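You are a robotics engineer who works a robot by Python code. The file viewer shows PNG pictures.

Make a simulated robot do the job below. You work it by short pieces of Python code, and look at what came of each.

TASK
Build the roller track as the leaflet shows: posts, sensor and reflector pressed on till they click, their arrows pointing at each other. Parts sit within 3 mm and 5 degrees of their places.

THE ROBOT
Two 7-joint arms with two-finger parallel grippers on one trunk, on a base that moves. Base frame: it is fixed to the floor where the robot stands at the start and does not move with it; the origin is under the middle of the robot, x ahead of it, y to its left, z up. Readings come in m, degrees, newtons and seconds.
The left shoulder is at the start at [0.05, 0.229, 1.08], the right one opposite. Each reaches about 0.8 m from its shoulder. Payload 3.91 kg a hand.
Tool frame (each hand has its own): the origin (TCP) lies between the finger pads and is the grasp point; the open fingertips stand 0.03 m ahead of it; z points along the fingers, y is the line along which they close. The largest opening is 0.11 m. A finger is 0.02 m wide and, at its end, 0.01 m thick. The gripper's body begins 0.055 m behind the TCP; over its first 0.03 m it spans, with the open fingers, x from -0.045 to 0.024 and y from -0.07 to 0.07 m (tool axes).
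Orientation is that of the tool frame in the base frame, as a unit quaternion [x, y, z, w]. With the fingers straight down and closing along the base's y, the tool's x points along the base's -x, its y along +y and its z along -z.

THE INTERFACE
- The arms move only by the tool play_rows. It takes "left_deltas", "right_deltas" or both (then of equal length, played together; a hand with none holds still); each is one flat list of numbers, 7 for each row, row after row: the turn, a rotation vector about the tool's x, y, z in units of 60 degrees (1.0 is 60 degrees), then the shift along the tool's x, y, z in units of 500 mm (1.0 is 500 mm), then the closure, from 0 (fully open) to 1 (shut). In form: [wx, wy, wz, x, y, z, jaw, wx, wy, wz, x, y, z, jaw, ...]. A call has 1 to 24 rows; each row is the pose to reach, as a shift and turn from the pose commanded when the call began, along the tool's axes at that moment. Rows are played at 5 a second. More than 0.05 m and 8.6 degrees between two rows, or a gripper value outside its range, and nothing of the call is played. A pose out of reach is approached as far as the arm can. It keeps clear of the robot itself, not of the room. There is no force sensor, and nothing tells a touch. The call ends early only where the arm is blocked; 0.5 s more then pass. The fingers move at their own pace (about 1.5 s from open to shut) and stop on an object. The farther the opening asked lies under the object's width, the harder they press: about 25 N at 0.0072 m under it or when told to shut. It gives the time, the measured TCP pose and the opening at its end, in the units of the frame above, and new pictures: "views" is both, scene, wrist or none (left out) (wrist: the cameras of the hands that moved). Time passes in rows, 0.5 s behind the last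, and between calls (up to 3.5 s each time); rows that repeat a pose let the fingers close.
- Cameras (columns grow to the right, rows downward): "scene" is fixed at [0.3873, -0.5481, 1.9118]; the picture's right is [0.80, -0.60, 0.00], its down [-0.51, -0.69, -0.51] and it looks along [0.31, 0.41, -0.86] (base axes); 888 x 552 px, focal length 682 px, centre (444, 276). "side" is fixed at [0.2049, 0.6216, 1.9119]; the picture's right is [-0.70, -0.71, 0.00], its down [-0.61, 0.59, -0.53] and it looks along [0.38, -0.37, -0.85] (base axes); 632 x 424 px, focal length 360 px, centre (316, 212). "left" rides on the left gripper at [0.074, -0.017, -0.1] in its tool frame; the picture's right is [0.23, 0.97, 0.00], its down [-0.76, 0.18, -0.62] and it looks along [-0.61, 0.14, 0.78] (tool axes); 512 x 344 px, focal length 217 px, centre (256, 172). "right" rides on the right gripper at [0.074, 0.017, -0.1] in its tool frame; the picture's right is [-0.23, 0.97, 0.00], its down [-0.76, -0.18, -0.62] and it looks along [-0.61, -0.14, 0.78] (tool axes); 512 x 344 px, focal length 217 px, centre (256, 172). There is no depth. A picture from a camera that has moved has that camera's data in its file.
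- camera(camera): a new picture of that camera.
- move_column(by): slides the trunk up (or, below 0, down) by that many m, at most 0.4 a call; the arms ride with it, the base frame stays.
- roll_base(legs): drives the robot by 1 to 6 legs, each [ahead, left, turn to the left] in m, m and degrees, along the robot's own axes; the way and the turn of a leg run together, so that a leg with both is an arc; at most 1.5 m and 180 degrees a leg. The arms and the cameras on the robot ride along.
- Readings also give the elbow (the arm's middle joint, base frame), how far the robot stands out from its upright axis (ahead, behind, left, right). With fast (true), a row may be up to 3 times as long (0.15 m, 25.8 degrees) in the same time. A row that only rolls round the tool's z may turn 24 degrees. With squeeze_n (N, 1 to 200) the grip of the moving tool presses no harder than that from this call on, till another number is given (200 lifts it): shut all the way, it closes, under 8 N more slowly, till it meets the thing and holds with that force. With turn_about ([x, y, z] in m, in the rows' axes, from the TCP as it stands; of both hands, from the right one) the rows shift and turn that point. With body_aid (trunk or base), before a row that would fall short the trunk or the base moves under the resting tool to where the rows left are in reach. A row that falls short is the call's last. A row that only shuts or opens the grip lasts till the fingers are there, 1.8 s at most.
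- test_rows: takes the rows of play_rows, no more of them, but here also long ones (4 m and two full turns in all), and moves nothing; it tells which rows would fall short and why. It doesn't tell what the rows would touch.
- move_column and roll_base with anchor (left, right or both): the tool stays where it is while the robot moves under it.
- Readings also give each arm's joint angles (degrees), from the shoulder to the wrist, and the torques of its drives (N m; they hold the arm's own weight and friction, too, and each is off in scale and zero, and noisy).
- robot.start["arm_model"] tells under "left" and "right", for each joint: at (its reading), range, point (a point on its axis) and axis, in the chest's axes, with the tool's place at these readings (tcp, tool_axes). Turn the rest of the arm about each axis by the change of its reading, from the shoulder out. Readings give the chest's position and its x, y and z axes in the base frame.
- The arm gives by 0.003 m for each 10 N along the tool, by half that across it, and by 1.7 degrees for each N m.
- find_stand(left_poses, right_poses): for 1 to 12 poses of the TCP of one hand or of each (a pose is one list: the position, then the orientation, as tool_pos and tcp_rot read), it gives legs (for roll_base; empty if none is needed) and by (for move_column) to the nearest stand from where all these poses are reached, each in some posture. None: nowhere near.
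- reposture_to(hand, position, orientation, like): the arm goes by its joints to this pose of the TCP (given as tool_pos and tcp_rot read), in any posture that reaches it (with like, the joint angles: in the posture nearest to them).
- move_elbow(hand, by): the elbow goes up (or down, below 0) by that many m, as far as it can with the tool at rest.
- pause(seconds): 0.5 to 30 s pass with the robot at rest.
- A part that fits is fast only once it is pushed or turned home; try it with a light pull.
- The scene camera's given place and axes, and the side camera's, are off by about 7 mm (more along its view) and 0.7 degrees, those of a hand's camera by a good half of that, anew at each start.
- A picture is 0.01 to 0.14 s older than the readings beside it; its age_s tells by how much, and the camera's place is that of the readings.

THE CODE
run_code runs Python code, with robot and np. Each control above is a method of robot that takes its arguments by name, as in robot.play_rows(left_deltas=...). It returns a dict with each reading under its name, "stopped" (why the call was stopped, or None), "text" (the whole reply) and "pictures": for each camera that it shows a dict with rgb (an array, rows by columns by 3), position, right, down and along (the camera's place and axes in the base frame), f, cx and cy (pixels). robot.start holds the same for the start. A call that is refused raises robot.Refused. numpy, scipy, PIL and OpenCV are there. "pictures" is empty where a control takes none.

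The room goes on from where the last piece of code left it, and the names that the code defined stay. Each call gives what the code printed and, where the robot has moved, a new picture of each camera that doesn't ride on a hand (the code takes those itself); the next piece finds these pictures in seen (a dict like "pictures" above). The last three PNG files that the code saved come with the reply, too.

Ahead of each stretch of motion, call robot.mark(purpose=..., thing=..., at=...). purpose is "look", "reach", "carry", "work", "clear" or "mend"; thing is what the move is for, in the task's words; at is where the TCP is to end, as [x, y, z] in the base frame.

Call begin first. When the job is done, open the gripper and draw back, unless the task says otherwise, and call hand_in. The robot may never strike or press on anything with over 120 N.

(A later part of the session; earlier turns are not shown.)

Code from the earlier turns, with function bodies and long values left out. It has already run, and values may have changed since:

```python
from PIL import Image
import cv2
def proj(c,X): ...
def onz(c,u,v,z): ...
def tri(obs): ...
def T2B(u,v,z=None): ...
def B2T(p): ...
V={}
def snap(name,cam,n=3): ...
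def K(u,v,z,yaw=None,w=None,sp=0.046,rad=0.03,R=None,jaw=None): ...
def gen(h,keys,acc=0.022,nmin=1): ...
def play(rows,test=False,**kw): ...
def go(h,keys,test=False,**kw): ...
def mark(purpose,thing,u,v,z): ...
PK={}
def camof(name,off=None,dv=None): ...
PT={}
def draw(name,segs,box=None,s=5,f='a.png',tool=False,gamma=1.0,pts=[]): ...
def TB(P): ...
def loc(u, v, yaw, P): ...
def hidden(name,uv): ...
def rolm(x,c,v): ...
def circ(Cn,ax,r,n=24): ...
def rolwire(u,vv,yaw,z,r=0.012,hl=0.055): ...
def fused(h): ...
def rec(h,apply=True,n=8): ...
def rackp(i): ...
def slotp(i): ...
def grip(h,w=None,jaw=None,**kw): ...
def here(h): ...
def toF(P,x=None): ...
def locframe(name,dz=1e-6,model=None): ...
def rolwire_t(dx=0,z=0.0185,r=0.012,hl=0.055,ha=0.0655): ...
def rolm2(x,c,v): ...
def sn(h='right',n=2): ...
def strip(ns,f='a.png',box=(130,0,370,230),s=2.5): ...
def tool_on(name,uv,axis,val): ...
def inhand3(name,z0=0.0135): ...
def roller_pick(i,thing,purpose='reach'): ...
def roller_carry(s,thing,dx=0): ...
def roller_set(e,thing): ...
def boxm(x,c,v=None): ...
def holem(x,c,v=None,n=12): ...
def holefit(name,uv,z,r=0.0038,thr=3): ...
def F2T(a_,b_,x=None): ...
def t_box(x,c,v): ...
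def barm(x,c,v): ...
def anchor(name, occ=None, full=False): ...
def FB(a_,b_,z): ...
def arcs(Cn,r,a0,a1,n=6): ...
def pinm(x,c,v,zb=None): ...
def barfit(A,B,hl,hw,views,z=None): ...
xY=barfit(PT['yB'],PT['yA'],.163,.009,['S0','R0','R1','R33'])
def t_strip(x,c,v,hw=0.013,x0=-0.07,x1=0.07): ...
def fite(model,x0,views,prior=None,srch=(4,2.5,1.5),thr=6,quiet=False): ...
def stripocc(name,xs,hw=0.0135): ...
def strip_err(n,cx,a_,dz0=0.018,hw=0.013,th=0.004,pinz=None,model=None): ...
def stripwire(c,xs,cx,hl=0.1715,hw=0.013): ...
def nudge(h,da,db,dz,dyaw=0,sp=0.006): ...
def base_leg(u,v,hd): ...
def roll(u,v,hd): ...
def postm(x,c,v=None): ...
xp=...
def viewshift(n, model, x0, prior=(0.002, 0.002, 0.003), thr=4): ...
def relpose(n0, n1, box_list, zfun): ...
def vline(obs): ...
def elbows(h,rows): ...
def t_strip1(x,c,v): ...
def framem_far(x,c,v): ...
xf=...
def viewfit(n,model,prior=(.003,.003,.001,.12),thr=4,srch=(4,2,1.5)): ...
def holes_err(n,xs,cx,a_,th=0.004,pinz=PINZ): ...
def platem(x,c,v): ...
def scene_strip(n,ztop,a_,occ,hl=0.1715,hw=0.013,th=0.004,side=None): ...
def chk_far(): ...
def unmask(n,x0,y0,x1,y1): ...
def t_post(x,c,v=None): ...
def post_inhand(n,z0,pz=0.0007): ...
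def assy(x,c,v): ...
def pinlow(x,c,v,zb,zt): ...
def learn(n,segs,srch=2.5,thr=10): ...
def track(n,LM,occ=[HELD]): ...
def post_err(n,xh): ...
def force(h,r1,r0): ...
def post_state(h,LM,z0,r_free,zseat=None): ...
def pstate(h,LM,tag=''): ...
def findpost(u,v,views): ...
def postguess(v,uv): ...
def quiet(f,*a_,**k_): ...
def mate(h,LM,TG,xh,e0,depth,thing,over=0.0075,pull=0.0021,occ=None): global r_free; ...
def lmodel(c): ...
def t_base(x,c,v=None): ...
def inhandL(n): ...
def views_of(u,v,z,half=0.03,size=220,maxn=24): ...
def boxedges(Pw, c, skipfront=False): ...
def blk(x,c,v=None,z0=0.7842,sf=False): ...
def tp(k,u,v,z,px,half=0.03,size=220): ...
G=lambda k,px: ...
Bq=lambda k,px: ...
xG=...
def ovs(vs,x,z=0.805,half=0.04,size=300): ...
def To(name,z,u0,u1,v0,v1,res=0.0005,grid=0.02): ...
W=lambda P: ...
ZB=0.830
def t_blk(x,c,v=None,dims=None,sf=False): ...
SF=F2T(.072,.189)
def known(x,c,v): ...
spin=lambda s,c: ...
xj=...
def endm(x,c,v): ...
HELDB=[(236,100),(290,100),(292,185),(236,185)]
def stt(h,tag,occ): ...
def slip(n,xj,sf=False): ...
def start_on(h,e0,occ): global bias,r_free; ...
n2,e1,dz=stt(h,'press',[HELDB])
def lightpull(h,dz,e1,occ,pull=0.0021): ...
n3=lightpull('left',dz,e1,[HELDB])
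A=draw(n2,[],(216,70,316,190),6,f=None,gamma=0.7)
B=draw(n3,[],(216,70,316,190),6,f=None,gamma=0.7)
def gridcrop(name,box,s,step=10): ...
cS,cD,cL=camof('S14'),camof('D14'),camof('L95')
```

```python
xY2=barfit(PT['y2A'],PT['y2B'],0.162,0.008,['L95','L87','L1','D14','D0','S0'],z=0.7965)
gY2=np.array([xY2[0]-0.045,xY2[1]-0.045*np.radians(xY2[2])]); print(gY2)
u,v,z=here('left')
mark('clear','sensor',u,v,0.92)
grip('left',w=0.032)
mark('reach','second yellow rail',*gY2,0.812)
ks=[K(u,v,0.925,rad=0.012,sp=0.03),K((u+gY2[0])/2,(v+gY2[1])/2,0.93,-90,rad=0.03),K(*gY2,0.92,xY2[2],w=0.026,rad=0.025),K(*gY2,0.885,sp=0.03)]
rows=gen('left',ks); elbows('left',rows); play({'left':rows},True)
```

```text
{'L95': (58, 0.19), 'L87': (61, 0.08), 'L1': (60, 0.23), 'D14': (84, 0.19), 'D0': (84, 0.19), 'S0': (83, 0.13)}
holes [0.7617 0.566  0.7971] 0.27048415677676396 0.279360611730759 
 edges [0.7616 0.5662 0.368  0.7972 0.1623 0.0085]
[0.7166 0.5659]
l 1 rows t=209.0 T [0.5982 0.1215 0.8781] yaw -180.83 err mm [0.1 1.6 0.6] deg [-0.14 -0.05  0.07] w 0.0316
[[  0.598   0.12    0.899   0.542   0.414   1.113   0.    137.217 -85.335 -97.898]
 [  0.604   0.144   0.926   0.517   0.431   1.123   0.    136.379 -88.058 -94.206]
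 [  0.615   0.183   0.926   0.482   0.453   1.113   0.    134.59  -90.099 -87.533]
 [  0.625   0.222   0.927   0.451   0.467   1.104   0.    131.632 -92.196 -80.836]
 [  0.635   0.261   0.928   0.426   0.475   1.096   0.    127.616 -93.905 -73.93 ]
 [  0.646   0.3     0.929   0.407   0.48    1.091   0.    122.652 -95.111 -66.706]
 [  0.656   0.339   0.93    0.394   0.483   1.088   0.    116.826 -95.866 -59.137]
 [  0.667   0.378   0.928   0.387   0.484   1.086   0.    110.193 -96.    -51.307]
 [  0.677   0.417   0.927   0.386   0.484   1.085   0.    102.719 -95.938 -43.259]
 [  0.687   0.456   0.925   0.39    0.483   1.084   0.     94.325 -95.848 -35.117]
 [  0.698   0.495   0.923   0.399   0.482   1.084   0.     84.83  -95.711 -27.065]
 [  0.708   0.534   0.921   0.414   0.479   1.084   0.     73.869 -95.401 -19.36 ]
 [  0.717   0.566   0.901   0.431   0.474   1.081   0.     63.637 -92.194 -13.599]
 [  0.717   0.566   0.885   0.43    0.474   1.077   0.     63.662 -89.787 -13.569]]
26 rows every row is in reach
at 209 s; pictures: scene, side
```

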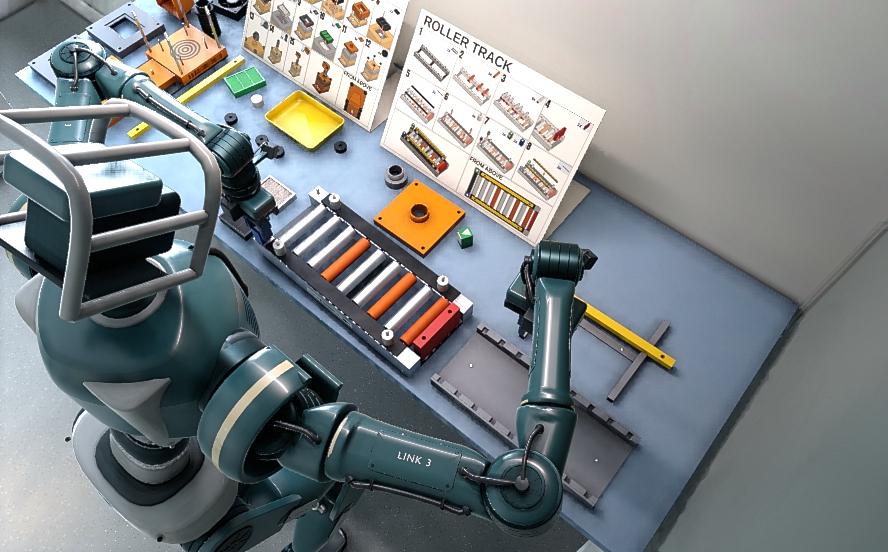

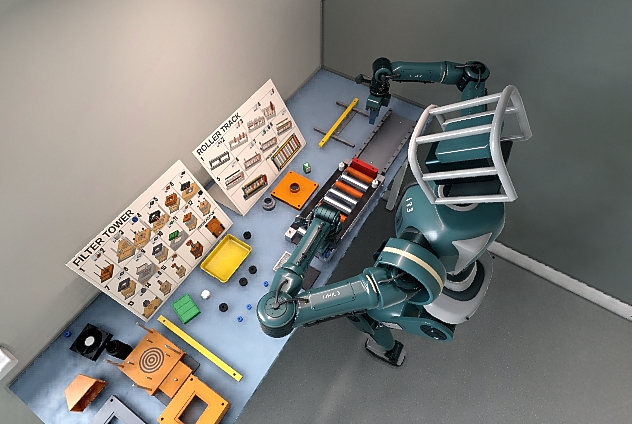

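```python
play({'left':rows}); nY2=sn('left'); rec('left'); print(nY2)
mark('reach','reflector',*xG[:2],ZB)
ks=[K(xG[0]-0.008,xG[1]-0.012,0.91,xG[2]-360,w=0.034,rad=0.04),K(*xG[:2],0.857,sp=0.025)]
rec('right'); go('right',ks,test=True)
go('right',ks)
n=sn('right'); print(n); rec('right'); c=camof(n)
x=fite(lambda x,c,v:blk(x,c,sf=True),xG,[n],prior=[.003,.003,3,.002,.001,.002],srch=(4,3,2),thr=4); print(x,(x[:2]-B2T(c['tp'])[:2])*1000,B2T(c['tp']))
draw(n,blk(x,c),(186,70,316,200),6,'a.png')
Image.fromarray(cv2.resize(V[nY2]['rgb'],None,fx=2,fy=2,interpolation=cv2.INTER_CUBIC)).save('l.png')
```

```text
l 26 rows t=215.1 T [0.7168 0.5663 0.8853] yaw 0.55 err mm [0.2 0.4 0.3] deg [ 0.11 -0.01  0.19] w 0.0263
 fused err mm [0.5 0.2 0.7] deg [ 0.14 -0.09  0.17] corr [0.1 0.1 0.3] [ 0.02 -0.01  0.  ]
L109
 fused err mm [0.8 0.3 0.3] deg [-0.07  0.13  0.07] corr [0.8 0.  0.4] [-0.07  0.13  0.07]
9 rows every row is in reach
r 9 rows t=217.4 T [ 0.8618 -0.1623  0.8588] yaw -208.29 err mm [-1.3  1.8  1.8] deg [0.01 0.36 0.16] w 0.0344
R110
 fused err mm [-1.   1.4  0.4] deg [0.01 0.34 0.08] corr [-0.6  0.6  0. ] [0.03 0.11 0.06]
{'R110': (80, 0.18)}
[  0.8629  -0.165  149.8001   0.0233   0.0221   0.0386] [ 0.8266 -2.353 ] [ 0.8621 -0.1627  0.8574]
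at 217 s; pictures: scene, side, a.png, l.png
```

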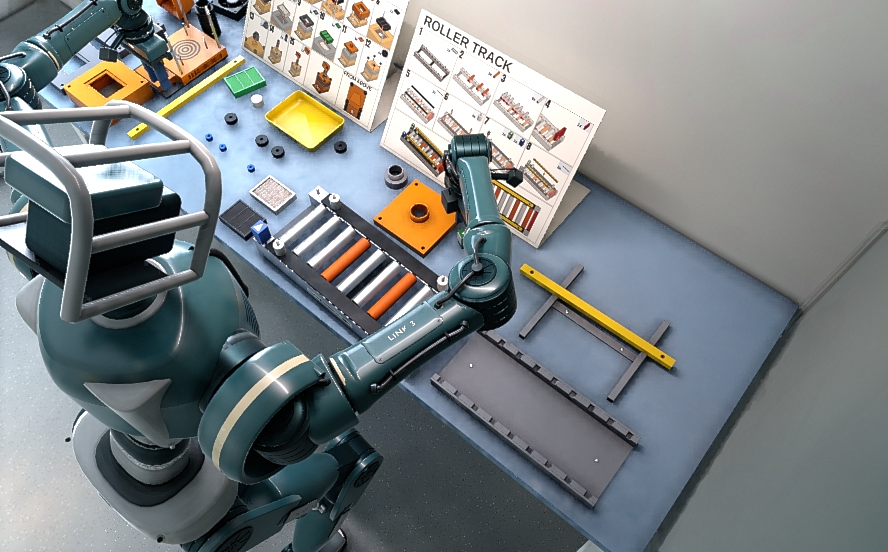

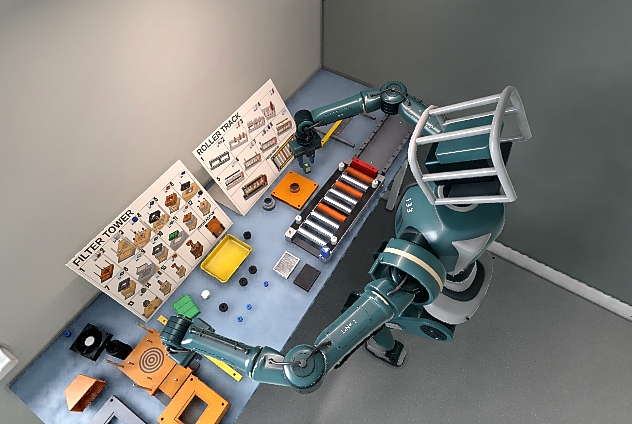

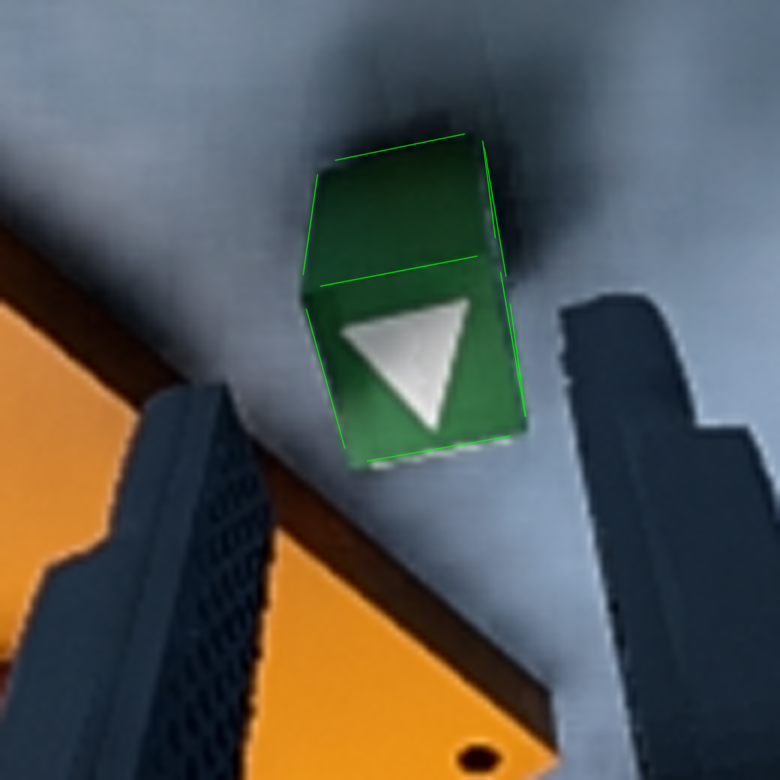

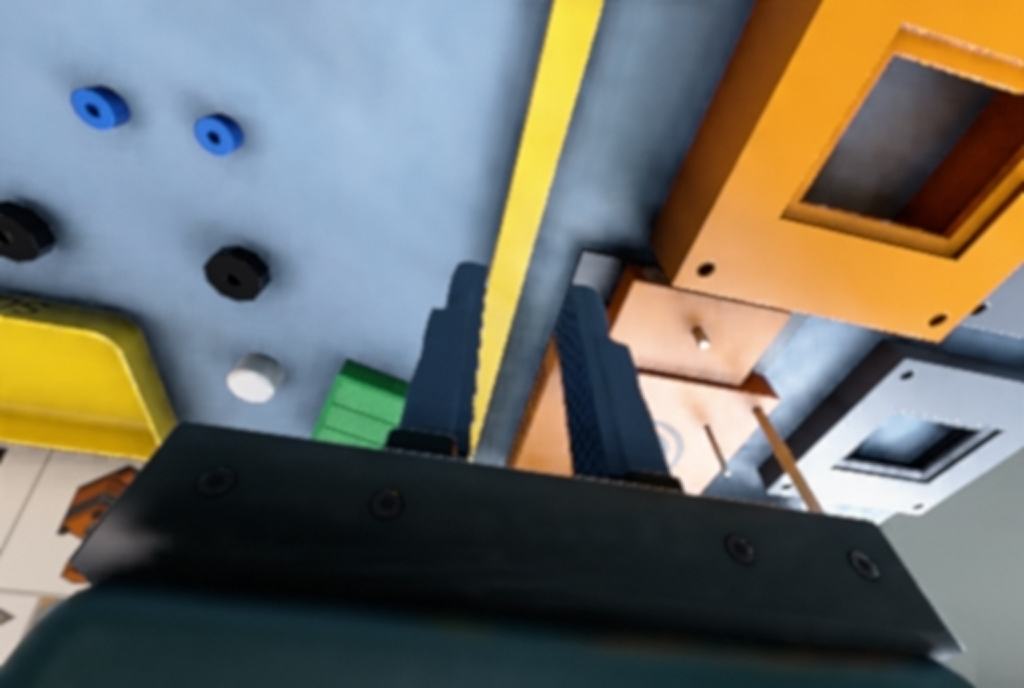

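```python
u,v,z=here('right'); d=x[:2]-B2T(c['tp'])[:2]
go('right',[K(u+.8*d[0],v+.8*d[1],0.848,-210,sp=0.012,rad=0.004),K(u+.8*d[0],v+.8*d[1],ZB,-210,w=0.031,sp=0.014)])
grip('right',jaw=1.0); rec('right',False)
n=sn('right'); print(n); c=camof(n); print(B2T(c['tp']))
zbG=B2T(c['tp'])[2]-0.7842
xj=fite(lambda x,c,v:t_blk(x,c),[0,0,zbG,0,0,0.0225,0.022,0.038],[n],prior=[.002,.001,.0003,.7,.3,.001,.0005,.002],srch=(3,2),thr=3); print(xj)
draw(n,t_blk(xj,c),(186,70,316,200),6,'a.png',gamma=0.6)
u,v,z=here('right')
ks=[K(u-0.002,v+0.005,0.935,-206,rad=0.045),K(SF[0]+0.003,SF[1]-0.008,0.94,-181.5,rad=0.02),K(*SF,0.8407+0.024+zbG,-180.9,sp=0.02)]
go('right',ks,test=True); elbows('right',gen('right',ks))
```

```text
r 3 rows t=218.6 T [ 0.863  -0.1651  0.8317] yaw -210.14 err mm [-0.1  0.3  1.7] deg [ 0.13 -0.3  -0.14] w 0.0306
r 1 rows t=219.4 T [ 0.863  -0.165   0.8317] yaw -210.14 err mm [-0.1  0.4  1.7] deg [ 0.13 -0.3  -0.14] w 0.0208
 fused err mm [-0.4  0.9  1.6] deg [ 0.07 -0.3  -0.19] corr [0.  0.2 0.6] [ 0.04 -0.08 -0.02]
R111
[ 0.8627 -0.1644  0.8316]
{'R111': (39, 0.14)}
[-0.0012  0.0004  0.0474  0.002  -0.0341  0.0236  0.0221  0.0387]
11 rows every row is in reach
[[ 0.863 -0.164  0.851  0.644 -0.365  1.09   0.    66.689 80.273 75.579]
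 [ 0.855 -0.146  0.928  0.642 -0.357  1.133  0.    68.086 86.417 73.519]
 [ 0.821 -0.067  0.937  0.648 -0.312  1.144  0.    69.977 85.709 76.089]
 [ 0.786  0.013  0.938  0.648 -0.253  1.146  0.    66.827 85.551 76.548]
 [ 0.752  0.092  0.94   0.635 -0.185  1.14   0.    57.868 87.04  73.874]
 [ 0.742  0.117  0.912  0.631 -0.162  1.118  0.    54.209 86.289 72.91 ]
 [ 0.742  0.117  0.912  0.631 -0.162  1.116  0.    54.209 86.633 72.978]]
at 219 s; pictures: scene, side, a.png
```

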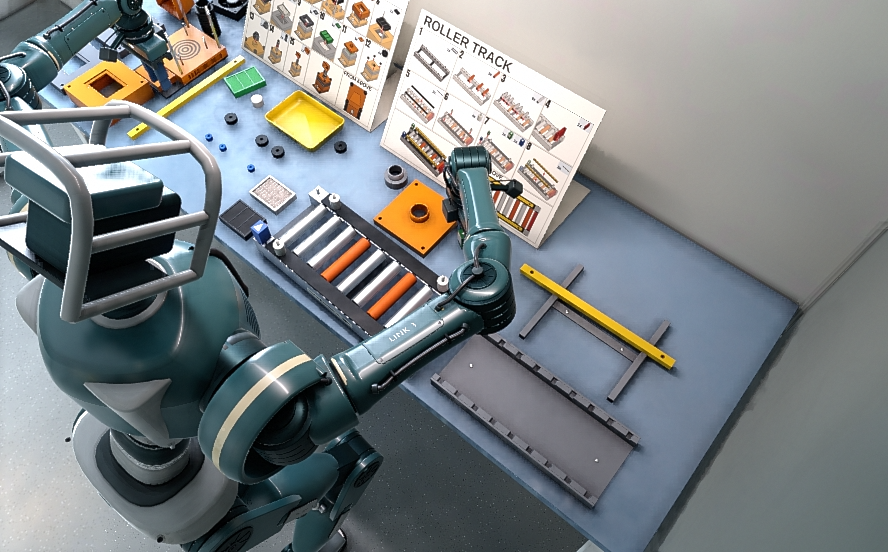

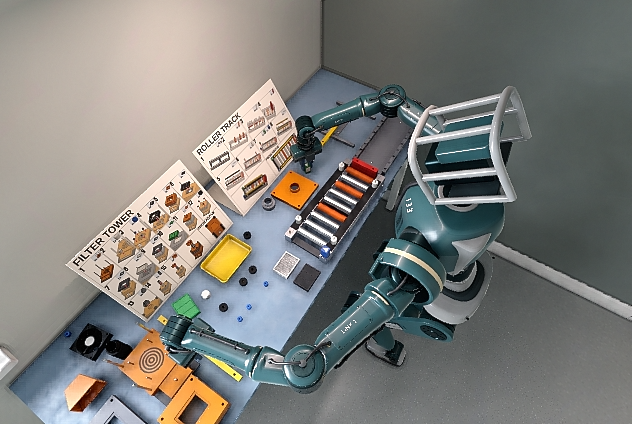

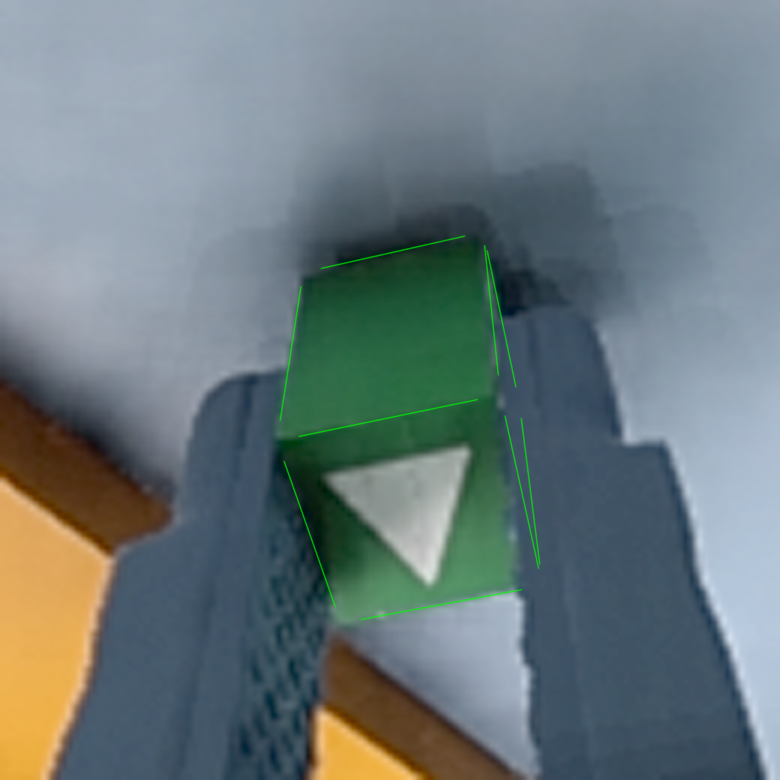

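```python
for vv in ['R84','R33','R45','R52','R54','R110']:
    print(vv,fite(lambda x,c,v:blk(x,c,sf=True),[0.863,-0.1645,150,0.023,0.022,0.038],[vv],prior=[.003,.003,2,.002,.001,.002],srch=(3,2,1.5),thr=3,quiet=True))
mark('carry','reflector',*SF,0.8755)
go('right',ks)
rec('right'); n=sn('right'); print(n); c=camof(n); print(B2T(c['tp']))
draw(n,list(known(None,c,None))+spin(-1,c)+spin(1,c)+t_blk(xj,c),(0,0,512,344),2.5,'l.png')
A=draw(n,list(known(None,c,None))+spin(1,c)+t_blk(xj,c),(200,70,300,190),7,f=None,gamma=0.7)
B=draw(n,[],(200,70,300,190),7,f=None,gamma=0.7)
Image.fromarray(np.hstack([A,B])).save('a.png')
```

```text
R84 [  0.8628  -0.1634 150.6281   0.024    0.0217   0.0377]
R33 [  0.8627  -0.1643 151.1825   0.0242   0.0217   0.0379]
R45 [  0.8631  -0.1643 151.5739   0.0231   0.0218   0.038 ]
R52 [  0.8634  -0.1647 151.3739   0.0234   0.0217   0.0375]
R54 [  0.864   -0.164  151.4241   0.0235   0.0216   0.0373]
R110 [  0.8629  -0.165  149.6912   0.0233   0.0221   0.0386]
r 11 rows t=222.1 T [0.7431 0.1179 0.9119] yaw -180.94 err mm [ 1.2  0.8 -0.2] deg [-0.06 -0.46 -0.04] w 0.0208
 fused err mm [ 1.5  0.1 -0. ] deg [-0.11 -0.44 -0.14] corr [0.6 0.3 0.2] [ 0.   -0.15 -0.07]
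R112
[0.7434 0.1172 0.9121]
at 222 s; pictures: scene, side, l.png, a.png
```

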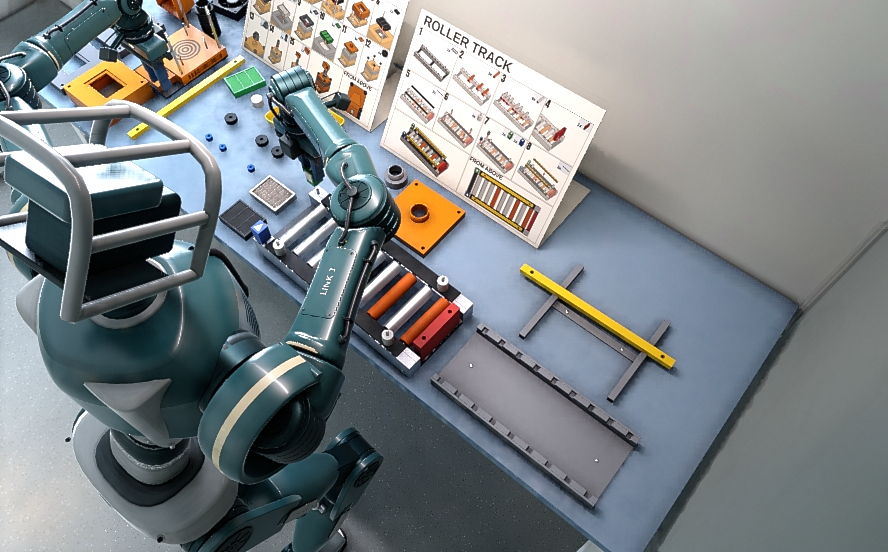

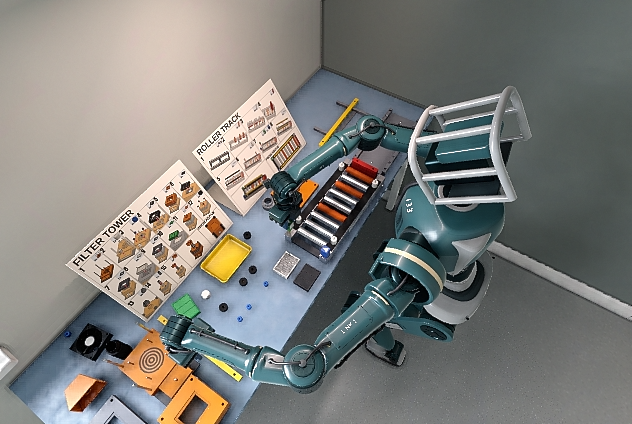

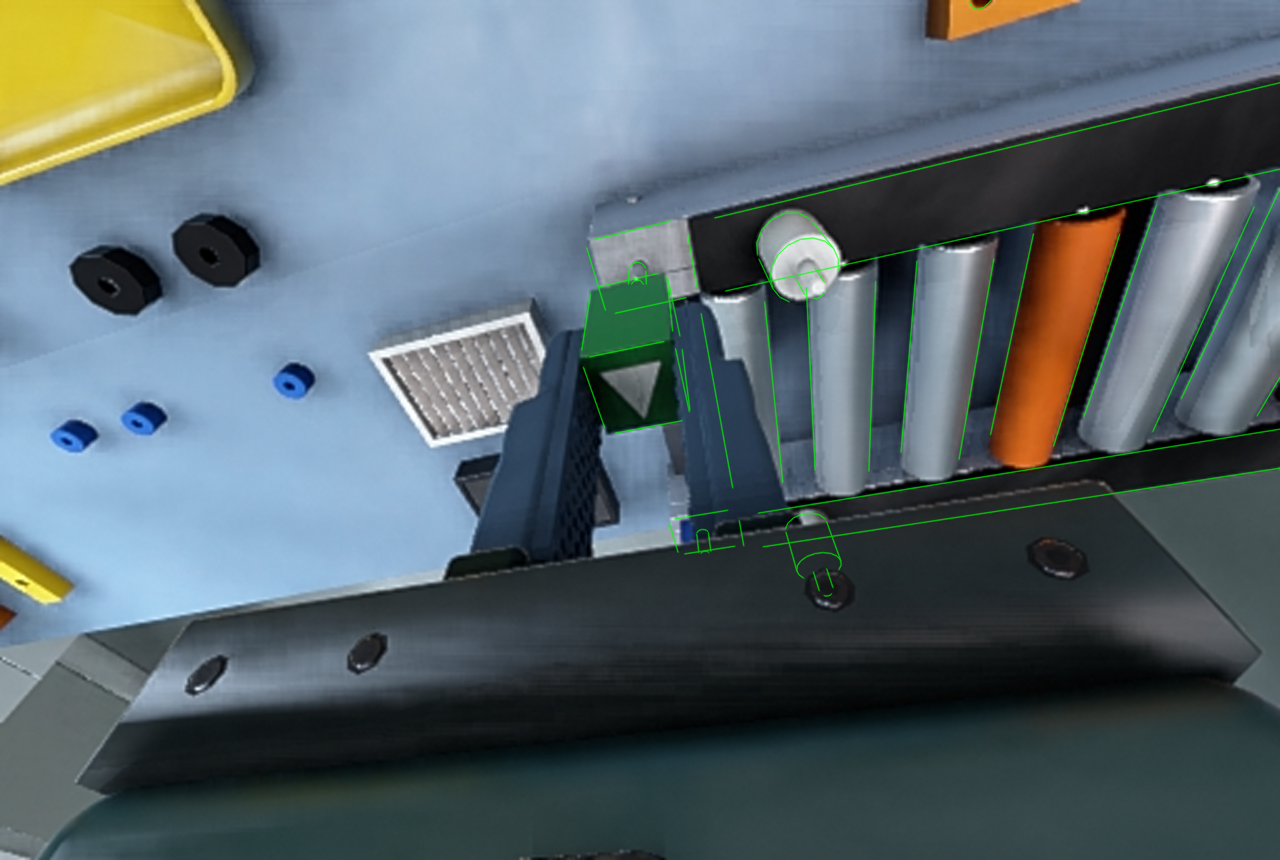

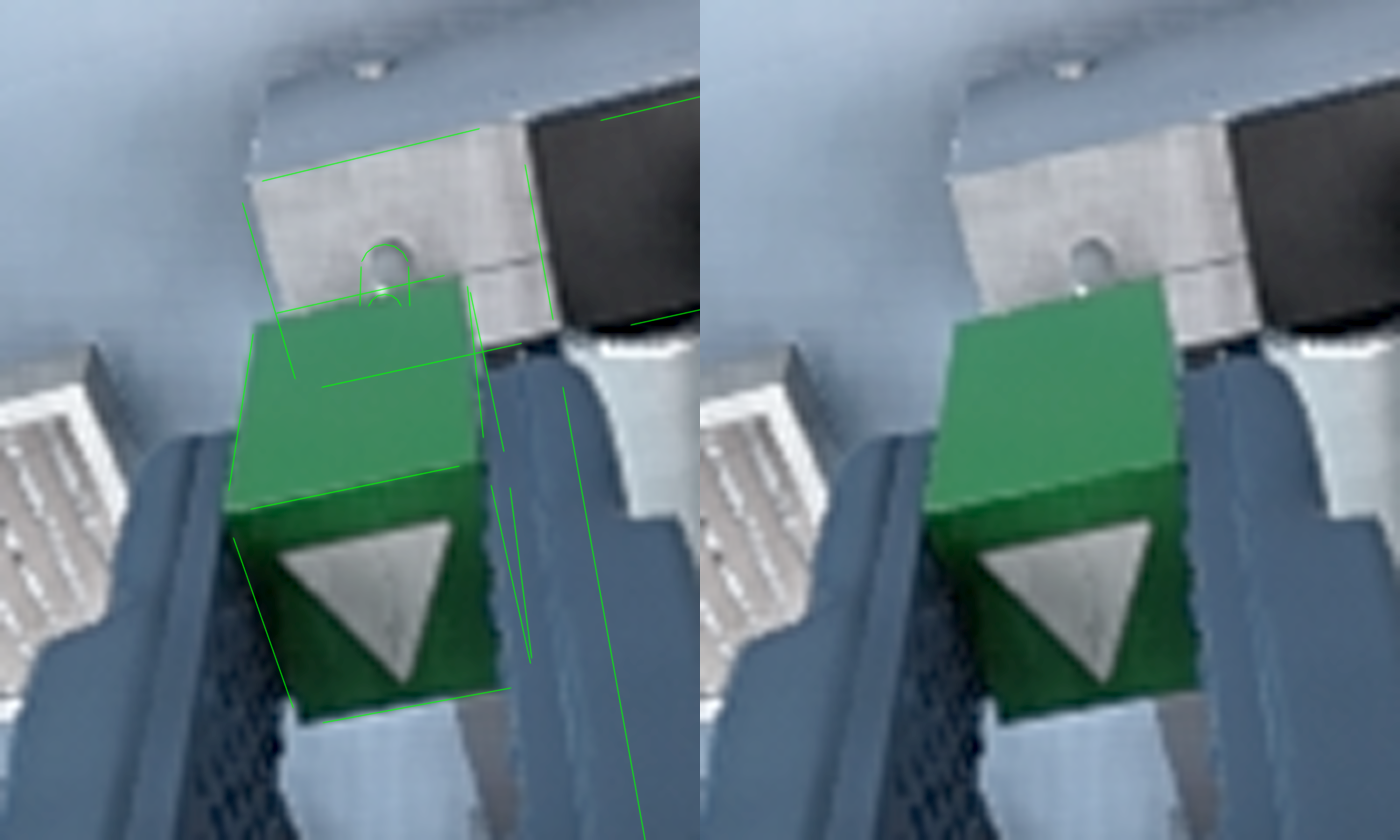

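```python
unmask(n,228,105,272,178)
xj=fite(lambda x,c,v:t_blk(x,c),[-.0012,0.0002,zbG,0,0,0.0238,0.0218,0.038],[n],prior=[.002,.001,.0004,.7,.3,.0002,.0003,.0005],srch=(3,2),thr=3); print(xj)
V[n]['occ']=[[(234,115.5),(268,107.5),(276,180),(228,180)]]
xq=fite(lambda x,c,v:pinlow(x,c,v,xf[3]+.0003,xf[3]+.008),[.072,.189],[n],prior=[.002,.002],srch=(2.5,2,1.5),thr=3); print(xq)
print('FL post',toF(T2B(*fite(lambda x,c,v_:postm([x[0],x[1],0.834,*xp[3:]],c),F2T(.072,.138),[n],prior=[.003,.003]),0.83)))
print('base',toF(c['tp']+c['tR']@xj[:3]))
A=draw(n,pinlow(xq,c,None,xf[3]+.0003,xf[3]+.008)+t_blk(xj,c),(216,85,286,185),9,f='a.png',gamma=0.8)
```

```text
{'R112': (80, 0.21)}
[-0.0017 -0.0001  0.0475  0.2852 -0.0629  0.0237  0.022   0.038 ]
{'R112': (15, 0.1)}
[0.0726 0.188 ]
{'R112': (59, 0.13)}
FL post [0.0731 0.1374 0.83  ]
base [0.0721 0.1892 0.8646]
at 222 s; pictures: a.png
```

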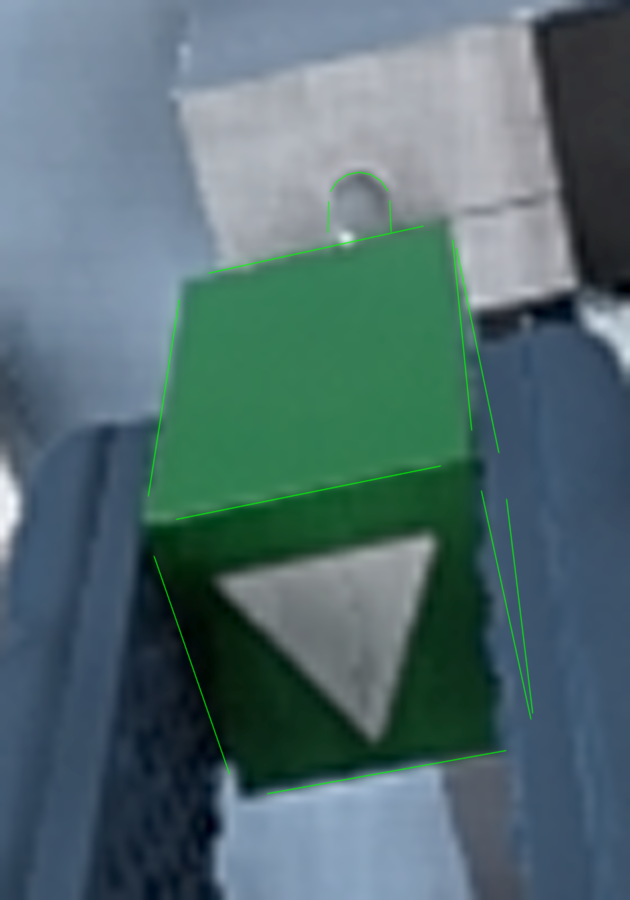

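```python
HELDG=[(226,104),(278,100),(280,185),(226,185)]
V[n]['occ']=[HELDG]
LM=learn(n,known(None,c,None),thr=8); print(len(LM))
TG=np.array([.0727,.1881,xf[3]+.0131]); xh=np.array([-0.0016,-0.0001,0.0475,0]); e0=post_err(n,xh)
h='right'
n1,e,dz=start_on(h,e0,[HELDG]); slip(n1,xj); b_=np.mean(bias)
u,v,z=here(h); zs=z+dz-(0.0128+e[2]); mark('work','reflector',u,v,zs)
quiet(go,h,[K(u,v,zs-b_-0.0075,sp=0.005)])
n2,e1,dz=stt(h,'press',[HELDG]); sl=slip(n2,xj)
A=draw(n1,[],(200,70,300,190),6,f=None,gamma=0.8);B=draw(n2,[],(200,70,300,190),6,f=None,gamma=0.8)
Image.fromarray(np.hstack([A,B])).save('a.png')
```

```text
365
post base - pin tip mm [-0.4  1.1 23.9]
tip R113 base-tip mm [-0.9 -0.8  3. ] z over cmd 0.2 F [0. 0. 0.] yaw -181.05
on R114 base-tip mm [-0.3 -0.1 -5.2] z over cmd 0.0 F [0.1 3.1 0.3] yaw -180.99
 slipped by mm -0.1 tilt -0.0
press R115 base-tip mm [ -0.7   0.3 -14.1] z over cmd 6.3 F [-1.8  0.4 13.9] yaw -181.02
 slipped by mm -0.2 tilt 0.0
at 225 s; pictures: scene, side, a.png
```

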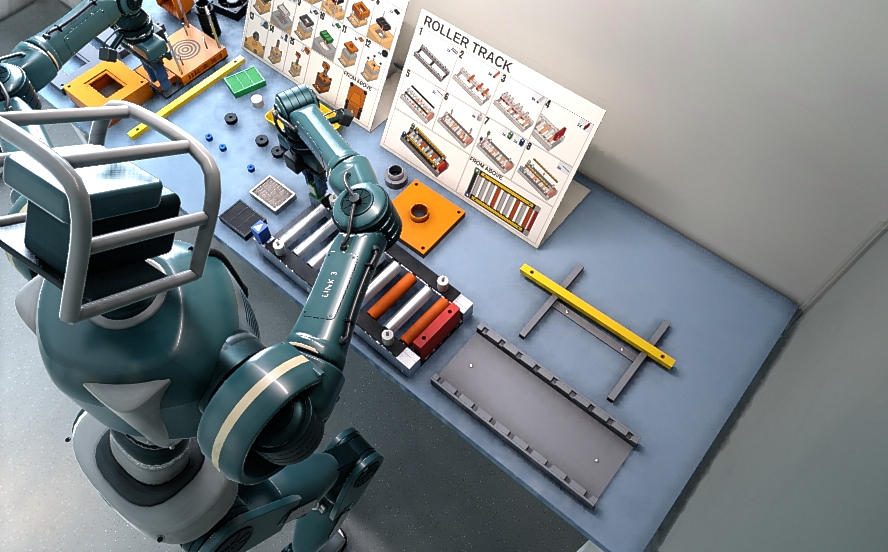

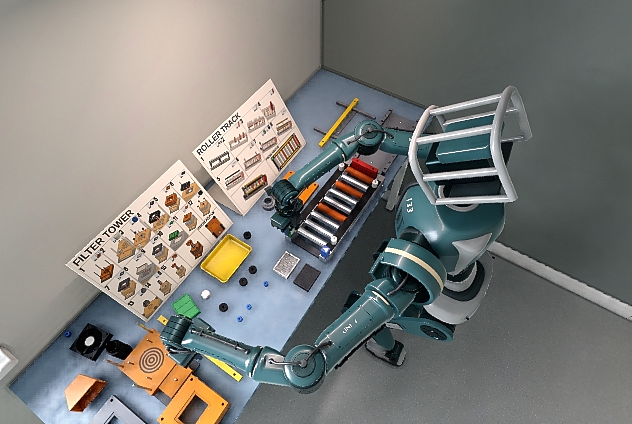

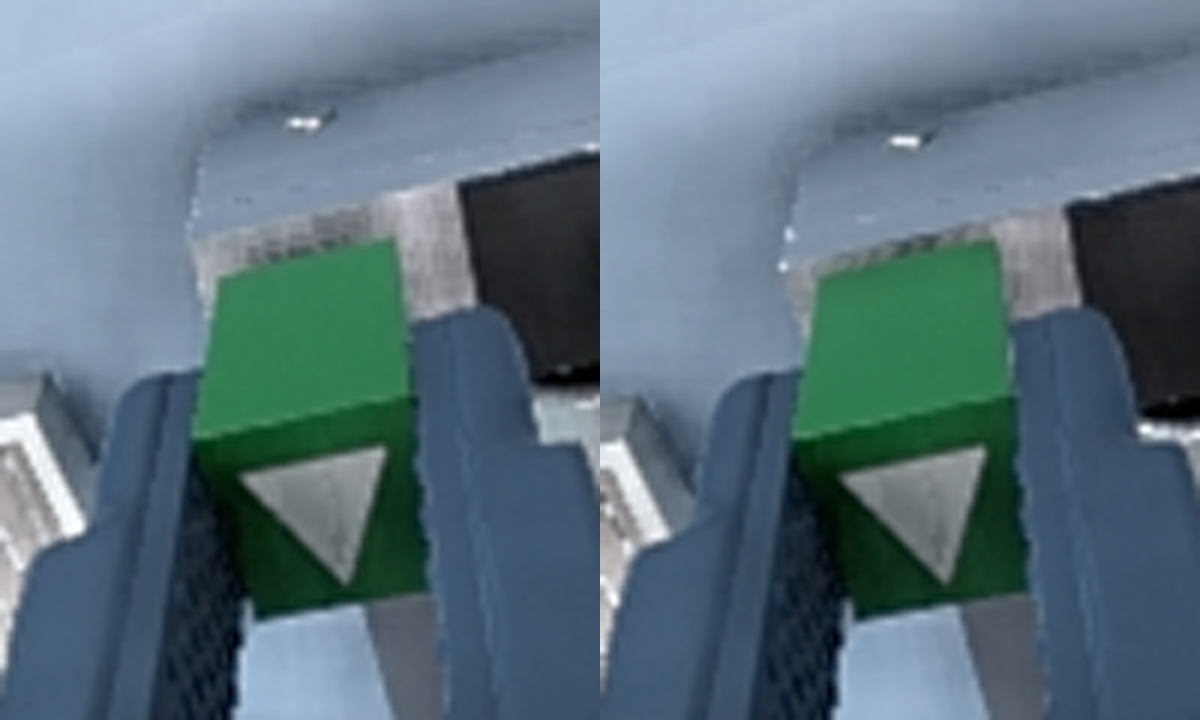

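```python
n3=lightpull('right',dz,e1,[HELDG]); slip(n3,xj)
A=draw(n2,[],(200,70,300,190),6,f=None,gamma=0.8);B=draw(n3,[],(200,70,300,190),6,f=None,gamma=0.8)
Image.fromarray(np.hstack([A,B])).save('a.png')
```

```text
pull R116 base-tip mm [ -0.6   0.4 -14. ] z over cmd -1.9 F [-0.7  3.7 -5.5] yaw -181.00
rose by mm 0.1, arm bent by 2.0
 slipped by mm -0.1 tilt 0.0
at 226 s; pictures: scene, side, a.png
```

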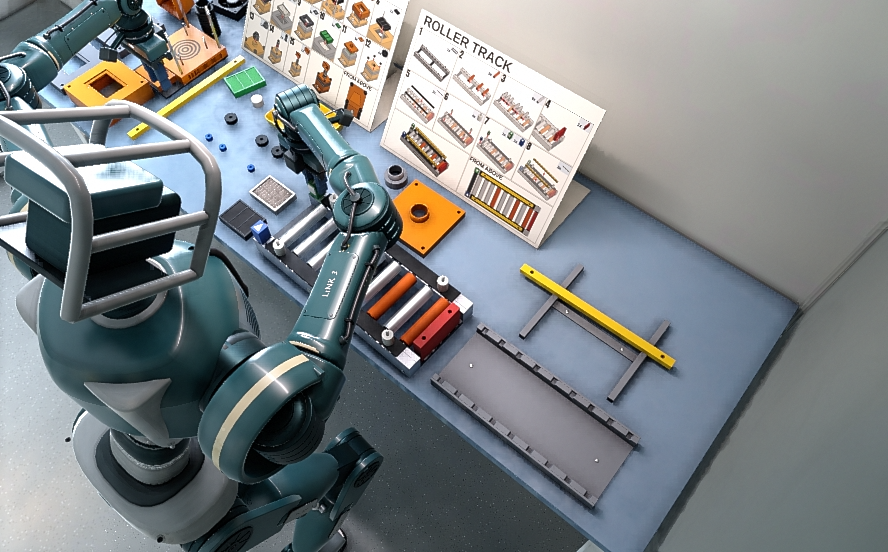

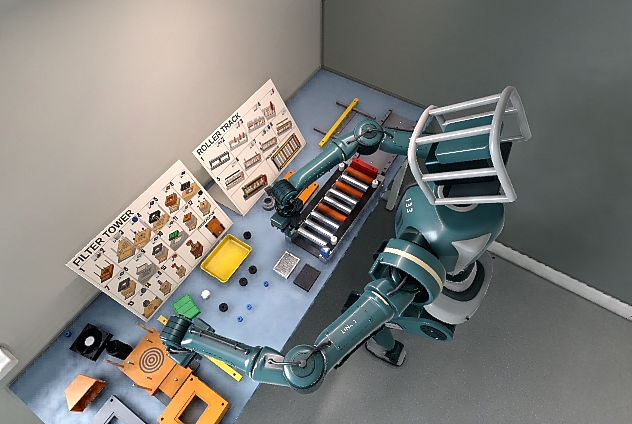

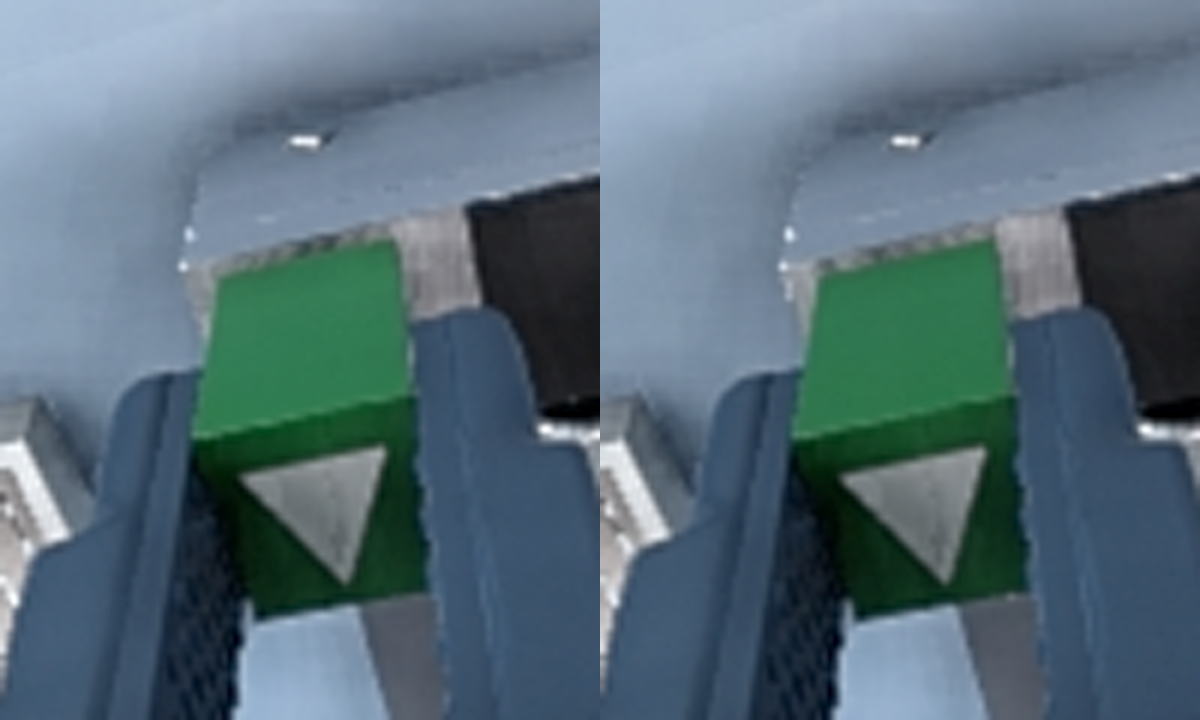

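```python
u,v,z=here('right')
mark('clear','reflector',u,v,0.92)
grip('right',w=0.032)
cY=(B2T(PT['yA'])+B2T(PT['yB']))[:2]/2; print(cY)
mark('reach','first yellow rail',*cY,0.824)
ks=[K(u,v,0.93,rad=0.012,sp=0.03),K(cY[0]-0.003,cY[1]+0.012,0.915,xY[2]-180,w=0.028,rad=0.04),K(*cY,0.848,sp=0.028)]
go('right',ks,test=True); go('right',ks)
n=sn('right'); print(n); rec('right'); c=camof(n); print(B2T(c['tp']))
pts=[]
for k in['stA','stB','bA','bB','yA','yB']: pts+=list(holem([*B2T(PT[k]),0.003],c,None,12))
draw(n,list(boxm(xY,c))+pts,(0,0,512,344),2.5,'l.png');None
```

```text
r 1 rows t=226.5 T [0.7448 0.1159 0.877 ] yaw -181.07 err mm [ 1.2 -0.8  0.9] deg [ 0.07 -0.21 -0.09] w 0.0319
[ 0.8865 -0.4517]
17 rows every row is in reach
r 17 rows t=230.4 T [ 0.887  -0.4532  0.8477] yaw -87.79 err mm [ 0.5 -1.6 -0.3] deg [0.02 0.16 0.2 ] w 0.0284
R117
 fused err mm [ 0.7 -2.  -0.1] deg [-0.03  0.12  0.24] corr [ 0.2 -0.3 -0. ] [-0.01  0.02  0.03]
[ 0.8871 -0.4537  0.8479]
at 230 s; pictures: scene, side, l.png
```

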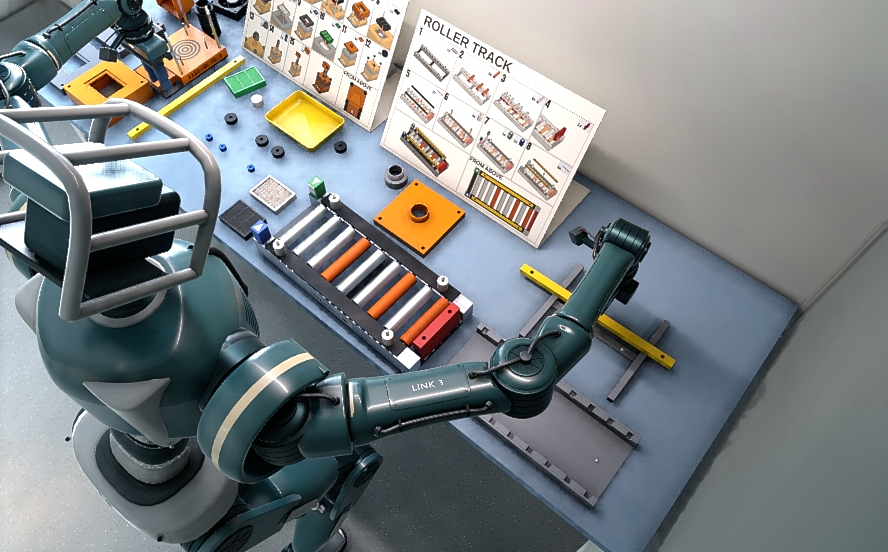

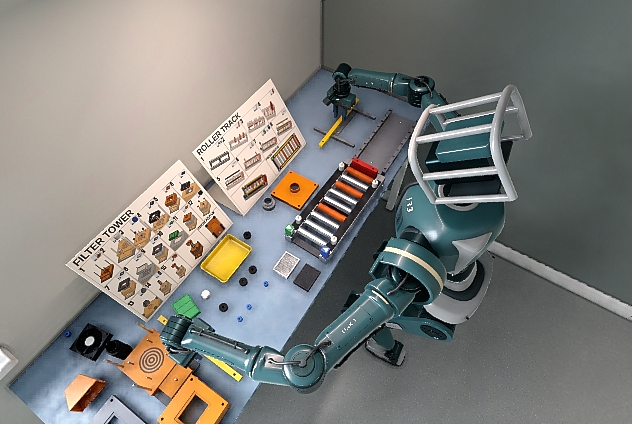

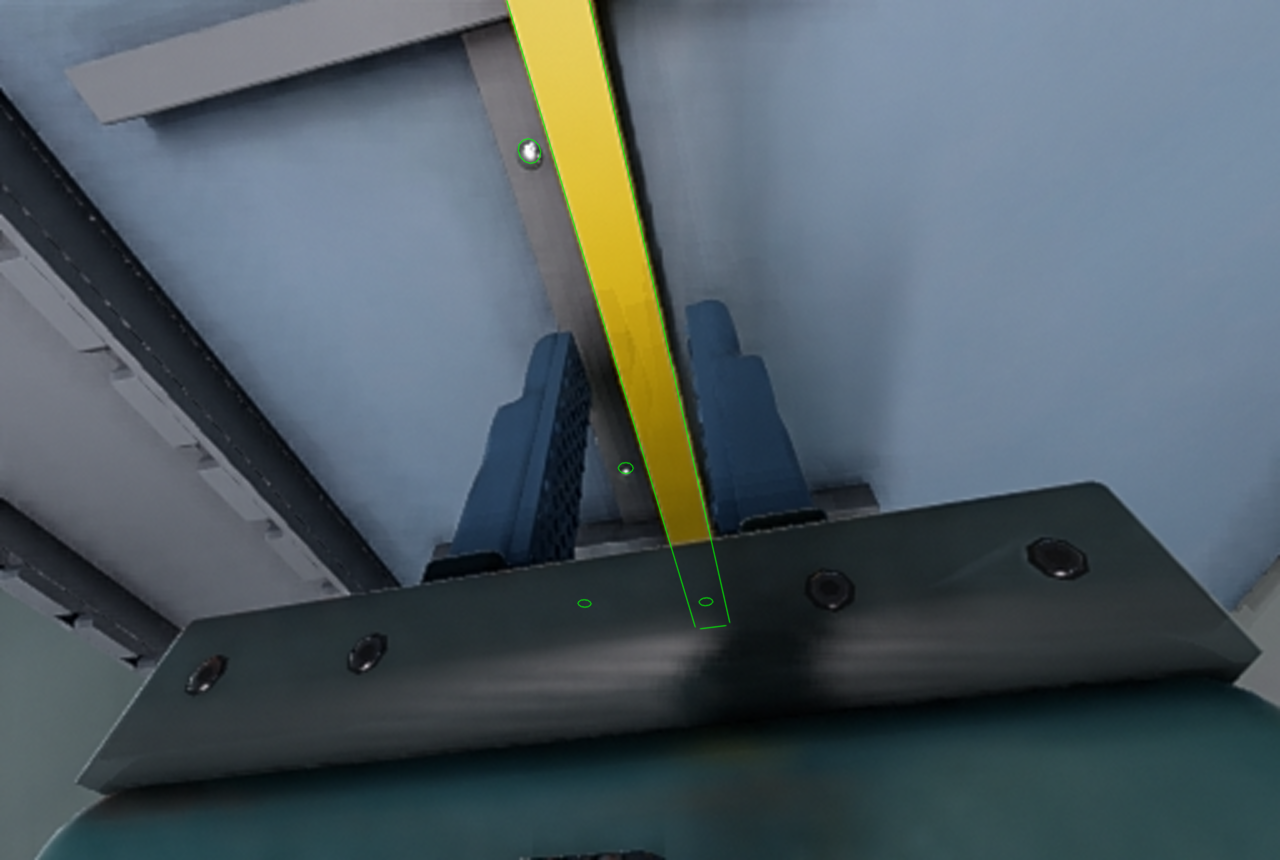

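```python
print([(v,k) for v,k in PK if k in('stA','yA','yB')])
def zoomat(k,P,half=0.012,size=220,r=0.003):
    c=camof(k); s=c['f']/((P-c['position'])@c['along']); q=proj(c,P); m=size/(2*half*s)
    M=np.array([[m,0,size/2-(q[0]-.5)*m-.5],[0,m,size/2-(q[1]-.5)*m-.5]]); im=cv2.warpAffine(V[k]['rgb'],M,(size,size),flags=cv2.INTER_CUBIC)
    uv=(proj(c,circ(P,[0,0,1],r,24))-q)*m+size/2-.5; cv2.polylines(im,[np.round(uv*16).astype(np.int32)],False,(255,0,255),1,cv2.LINE_AA,4)
    cv2.putText(im,k+' %.2f'%(s/1000),(3,14),0,0.5,(255,0,0),1); return im
def vis(k,P,mg=6):
    c=camof(k); d=(P-c['position'])@c['along']
    if d<0.03: return 0
    q=proj(c,P); oc=V[k].pop('occ',None); hd=hidden(k,q[None])[0]
    if oc is not None: V[k]['occ']=oc
    return 0 if hd else c['f']/d
cand=sorted([(min(vis(k,PT['stA']),vis(k,PT['yA'])),k) for k in V],reverse=True)[:5]; print(cand)
top=[zoomat(k,PT['stA']) for s,k in cand]+[zoomat(n,PT['stA'])]
bot=[zoomat(k,PT['yA'],r=0.0039) for s,k in cand]+[zoomat('S14',PT['yB'],r=0.0039)]
Image.fromarray(np.vstack([np.hstack(top),np.hstack(bot)])).save('a.png')
```

```text
[('R0', 'yA'), ('R0', 'stA'), ('R1', 'yA'), ('R1', 'stA'), ('R1', 'yB'), ('S0', 'yA'), ('S0', 'yB'), ('S0', 'stA'), ('D0', 'yA'), ('D0', 'yB'), ('L0', 'yA'), ('R33', 'yA'), ('R37', 'stA'), ('R38', 'stA'), ('R39', 'stA'), ('R46', 'yB')]
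[(np.float64(793.06243145083), 'R84'), (np.float64(605.6174149006748), 'R1'), (np.float64(567.4651422352862), 'L97'), (np.float64(528.6576045244377), 'S9'), (np.float64(528.6576045244377), 'S8')]
at 230 s; pictures: a.png
```

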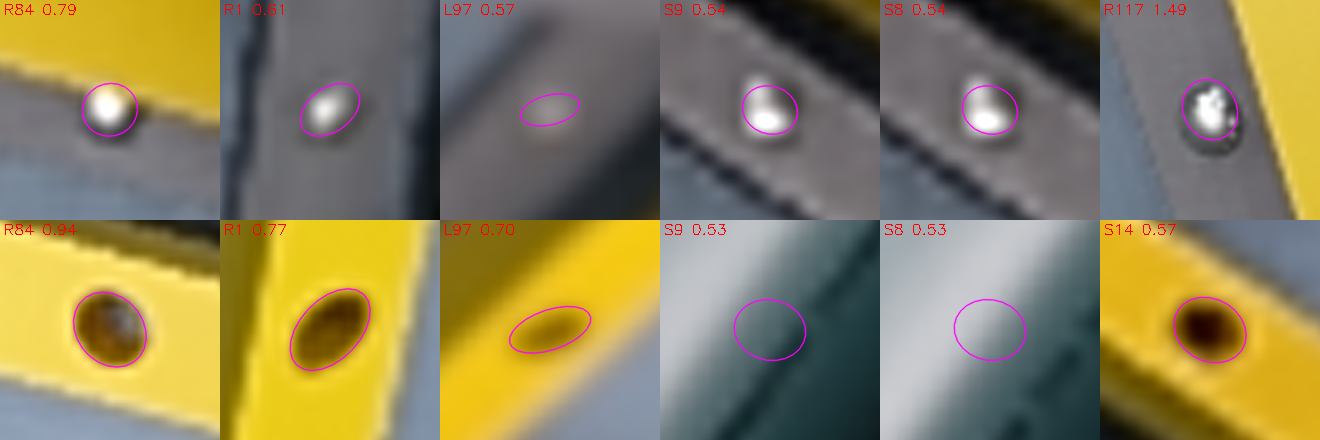

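```python
c=camof(n)
P1=B2T(onz(c,66/2.5,70/2.5,0.798));P2=B2T(onz(c,104/2.5,124/2.5,0.798));P3=B2T(onz(c,500/2.5,17/2.5,0.798)); print(P1,P2,P3)
def xbar(x,c,v):
    u0,v0,yw,z,hw=x; return loc(u0,v0,yw,np.array([[[.002,s*hw,z],[.055,s*hw,z]] for s in(-1,1)]+[[[0,-hw+.001,z],[0,hw-.001,z]]]))
x0=[(P1[0]+P2[0])/2,(P1[1]+P2[1])/2,np.degrees(np.arctan2(P3[1]-P2[1],P3[0]-P2[0])),0.798,abs(P1[1]-P2[1])/2]
vs=[k for k in['R84','R1','R0','R33','S0','R37','R38','R39','R46','L97'] if vis(k,TB([x0[0]+.02,x0[1],.798]))]; print(vs)
xb0=fite(xbar,x0,vs,prior=[.003,.003,1,.001,.001],srch=(2.5,1.5)); print(xb0)
for k in vs+[n]:
    try:
        xx=fite(xbar,xb0,[k],prior=[.003,.003,1e-6,1e-6,.001],srch=(2.5,1.5),quiet=True); s_=''
        if vis(k,PT['yA']):
            hx=holefit(k,proj(camof(k),PT['yA']),0.8098)[1]; s_='hole %s  hole-bar v %.4f'%(hx.round(4),hx[1]-xx[1])
        print(k,((xx-xb0)[[0,1,4]]*1000).round(1),s_)
    except Exception as e: print(k,e)
```

```text
[ 0.7692 -0.3694  0.798 ] [ 0.769  -0.3806  0.798 ] [ 0.8712 -0.3791  0.798 ]
['R1', 'R0', 'R33', 'S0', 'L97']
{'R1': (28, 0.16), 'R0': (18, 0.09), 'R33': (38, 0.09), 'S0': (22, 0.17), 'L97': (18, 0.11)}
[ 0.7691 -0.3742  0.1647  0.7973  0.0056]
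R1 [ 0.3 -0.2  0.2] hole [ 0.8819 -0.3122  0.8098  0.0036]  hole-bar v 0.0622
R0 need at least one array to concatenate
R33 [-0.   0.1 -0.1] hole [ 0.8814 -0.312   0.8098  0.0039]  hole-bar v 0.0621
S0 need at least one array to concatenate
L97 [-0.  -0.2 -0. ] hole [ 0.8833 -0.3128  0.8098  0.0039]  hole-bar v 0.0616
R117 [-1.1 -0.5  0.2]
at 230 s; pictures: none, as the robot has not moved
```

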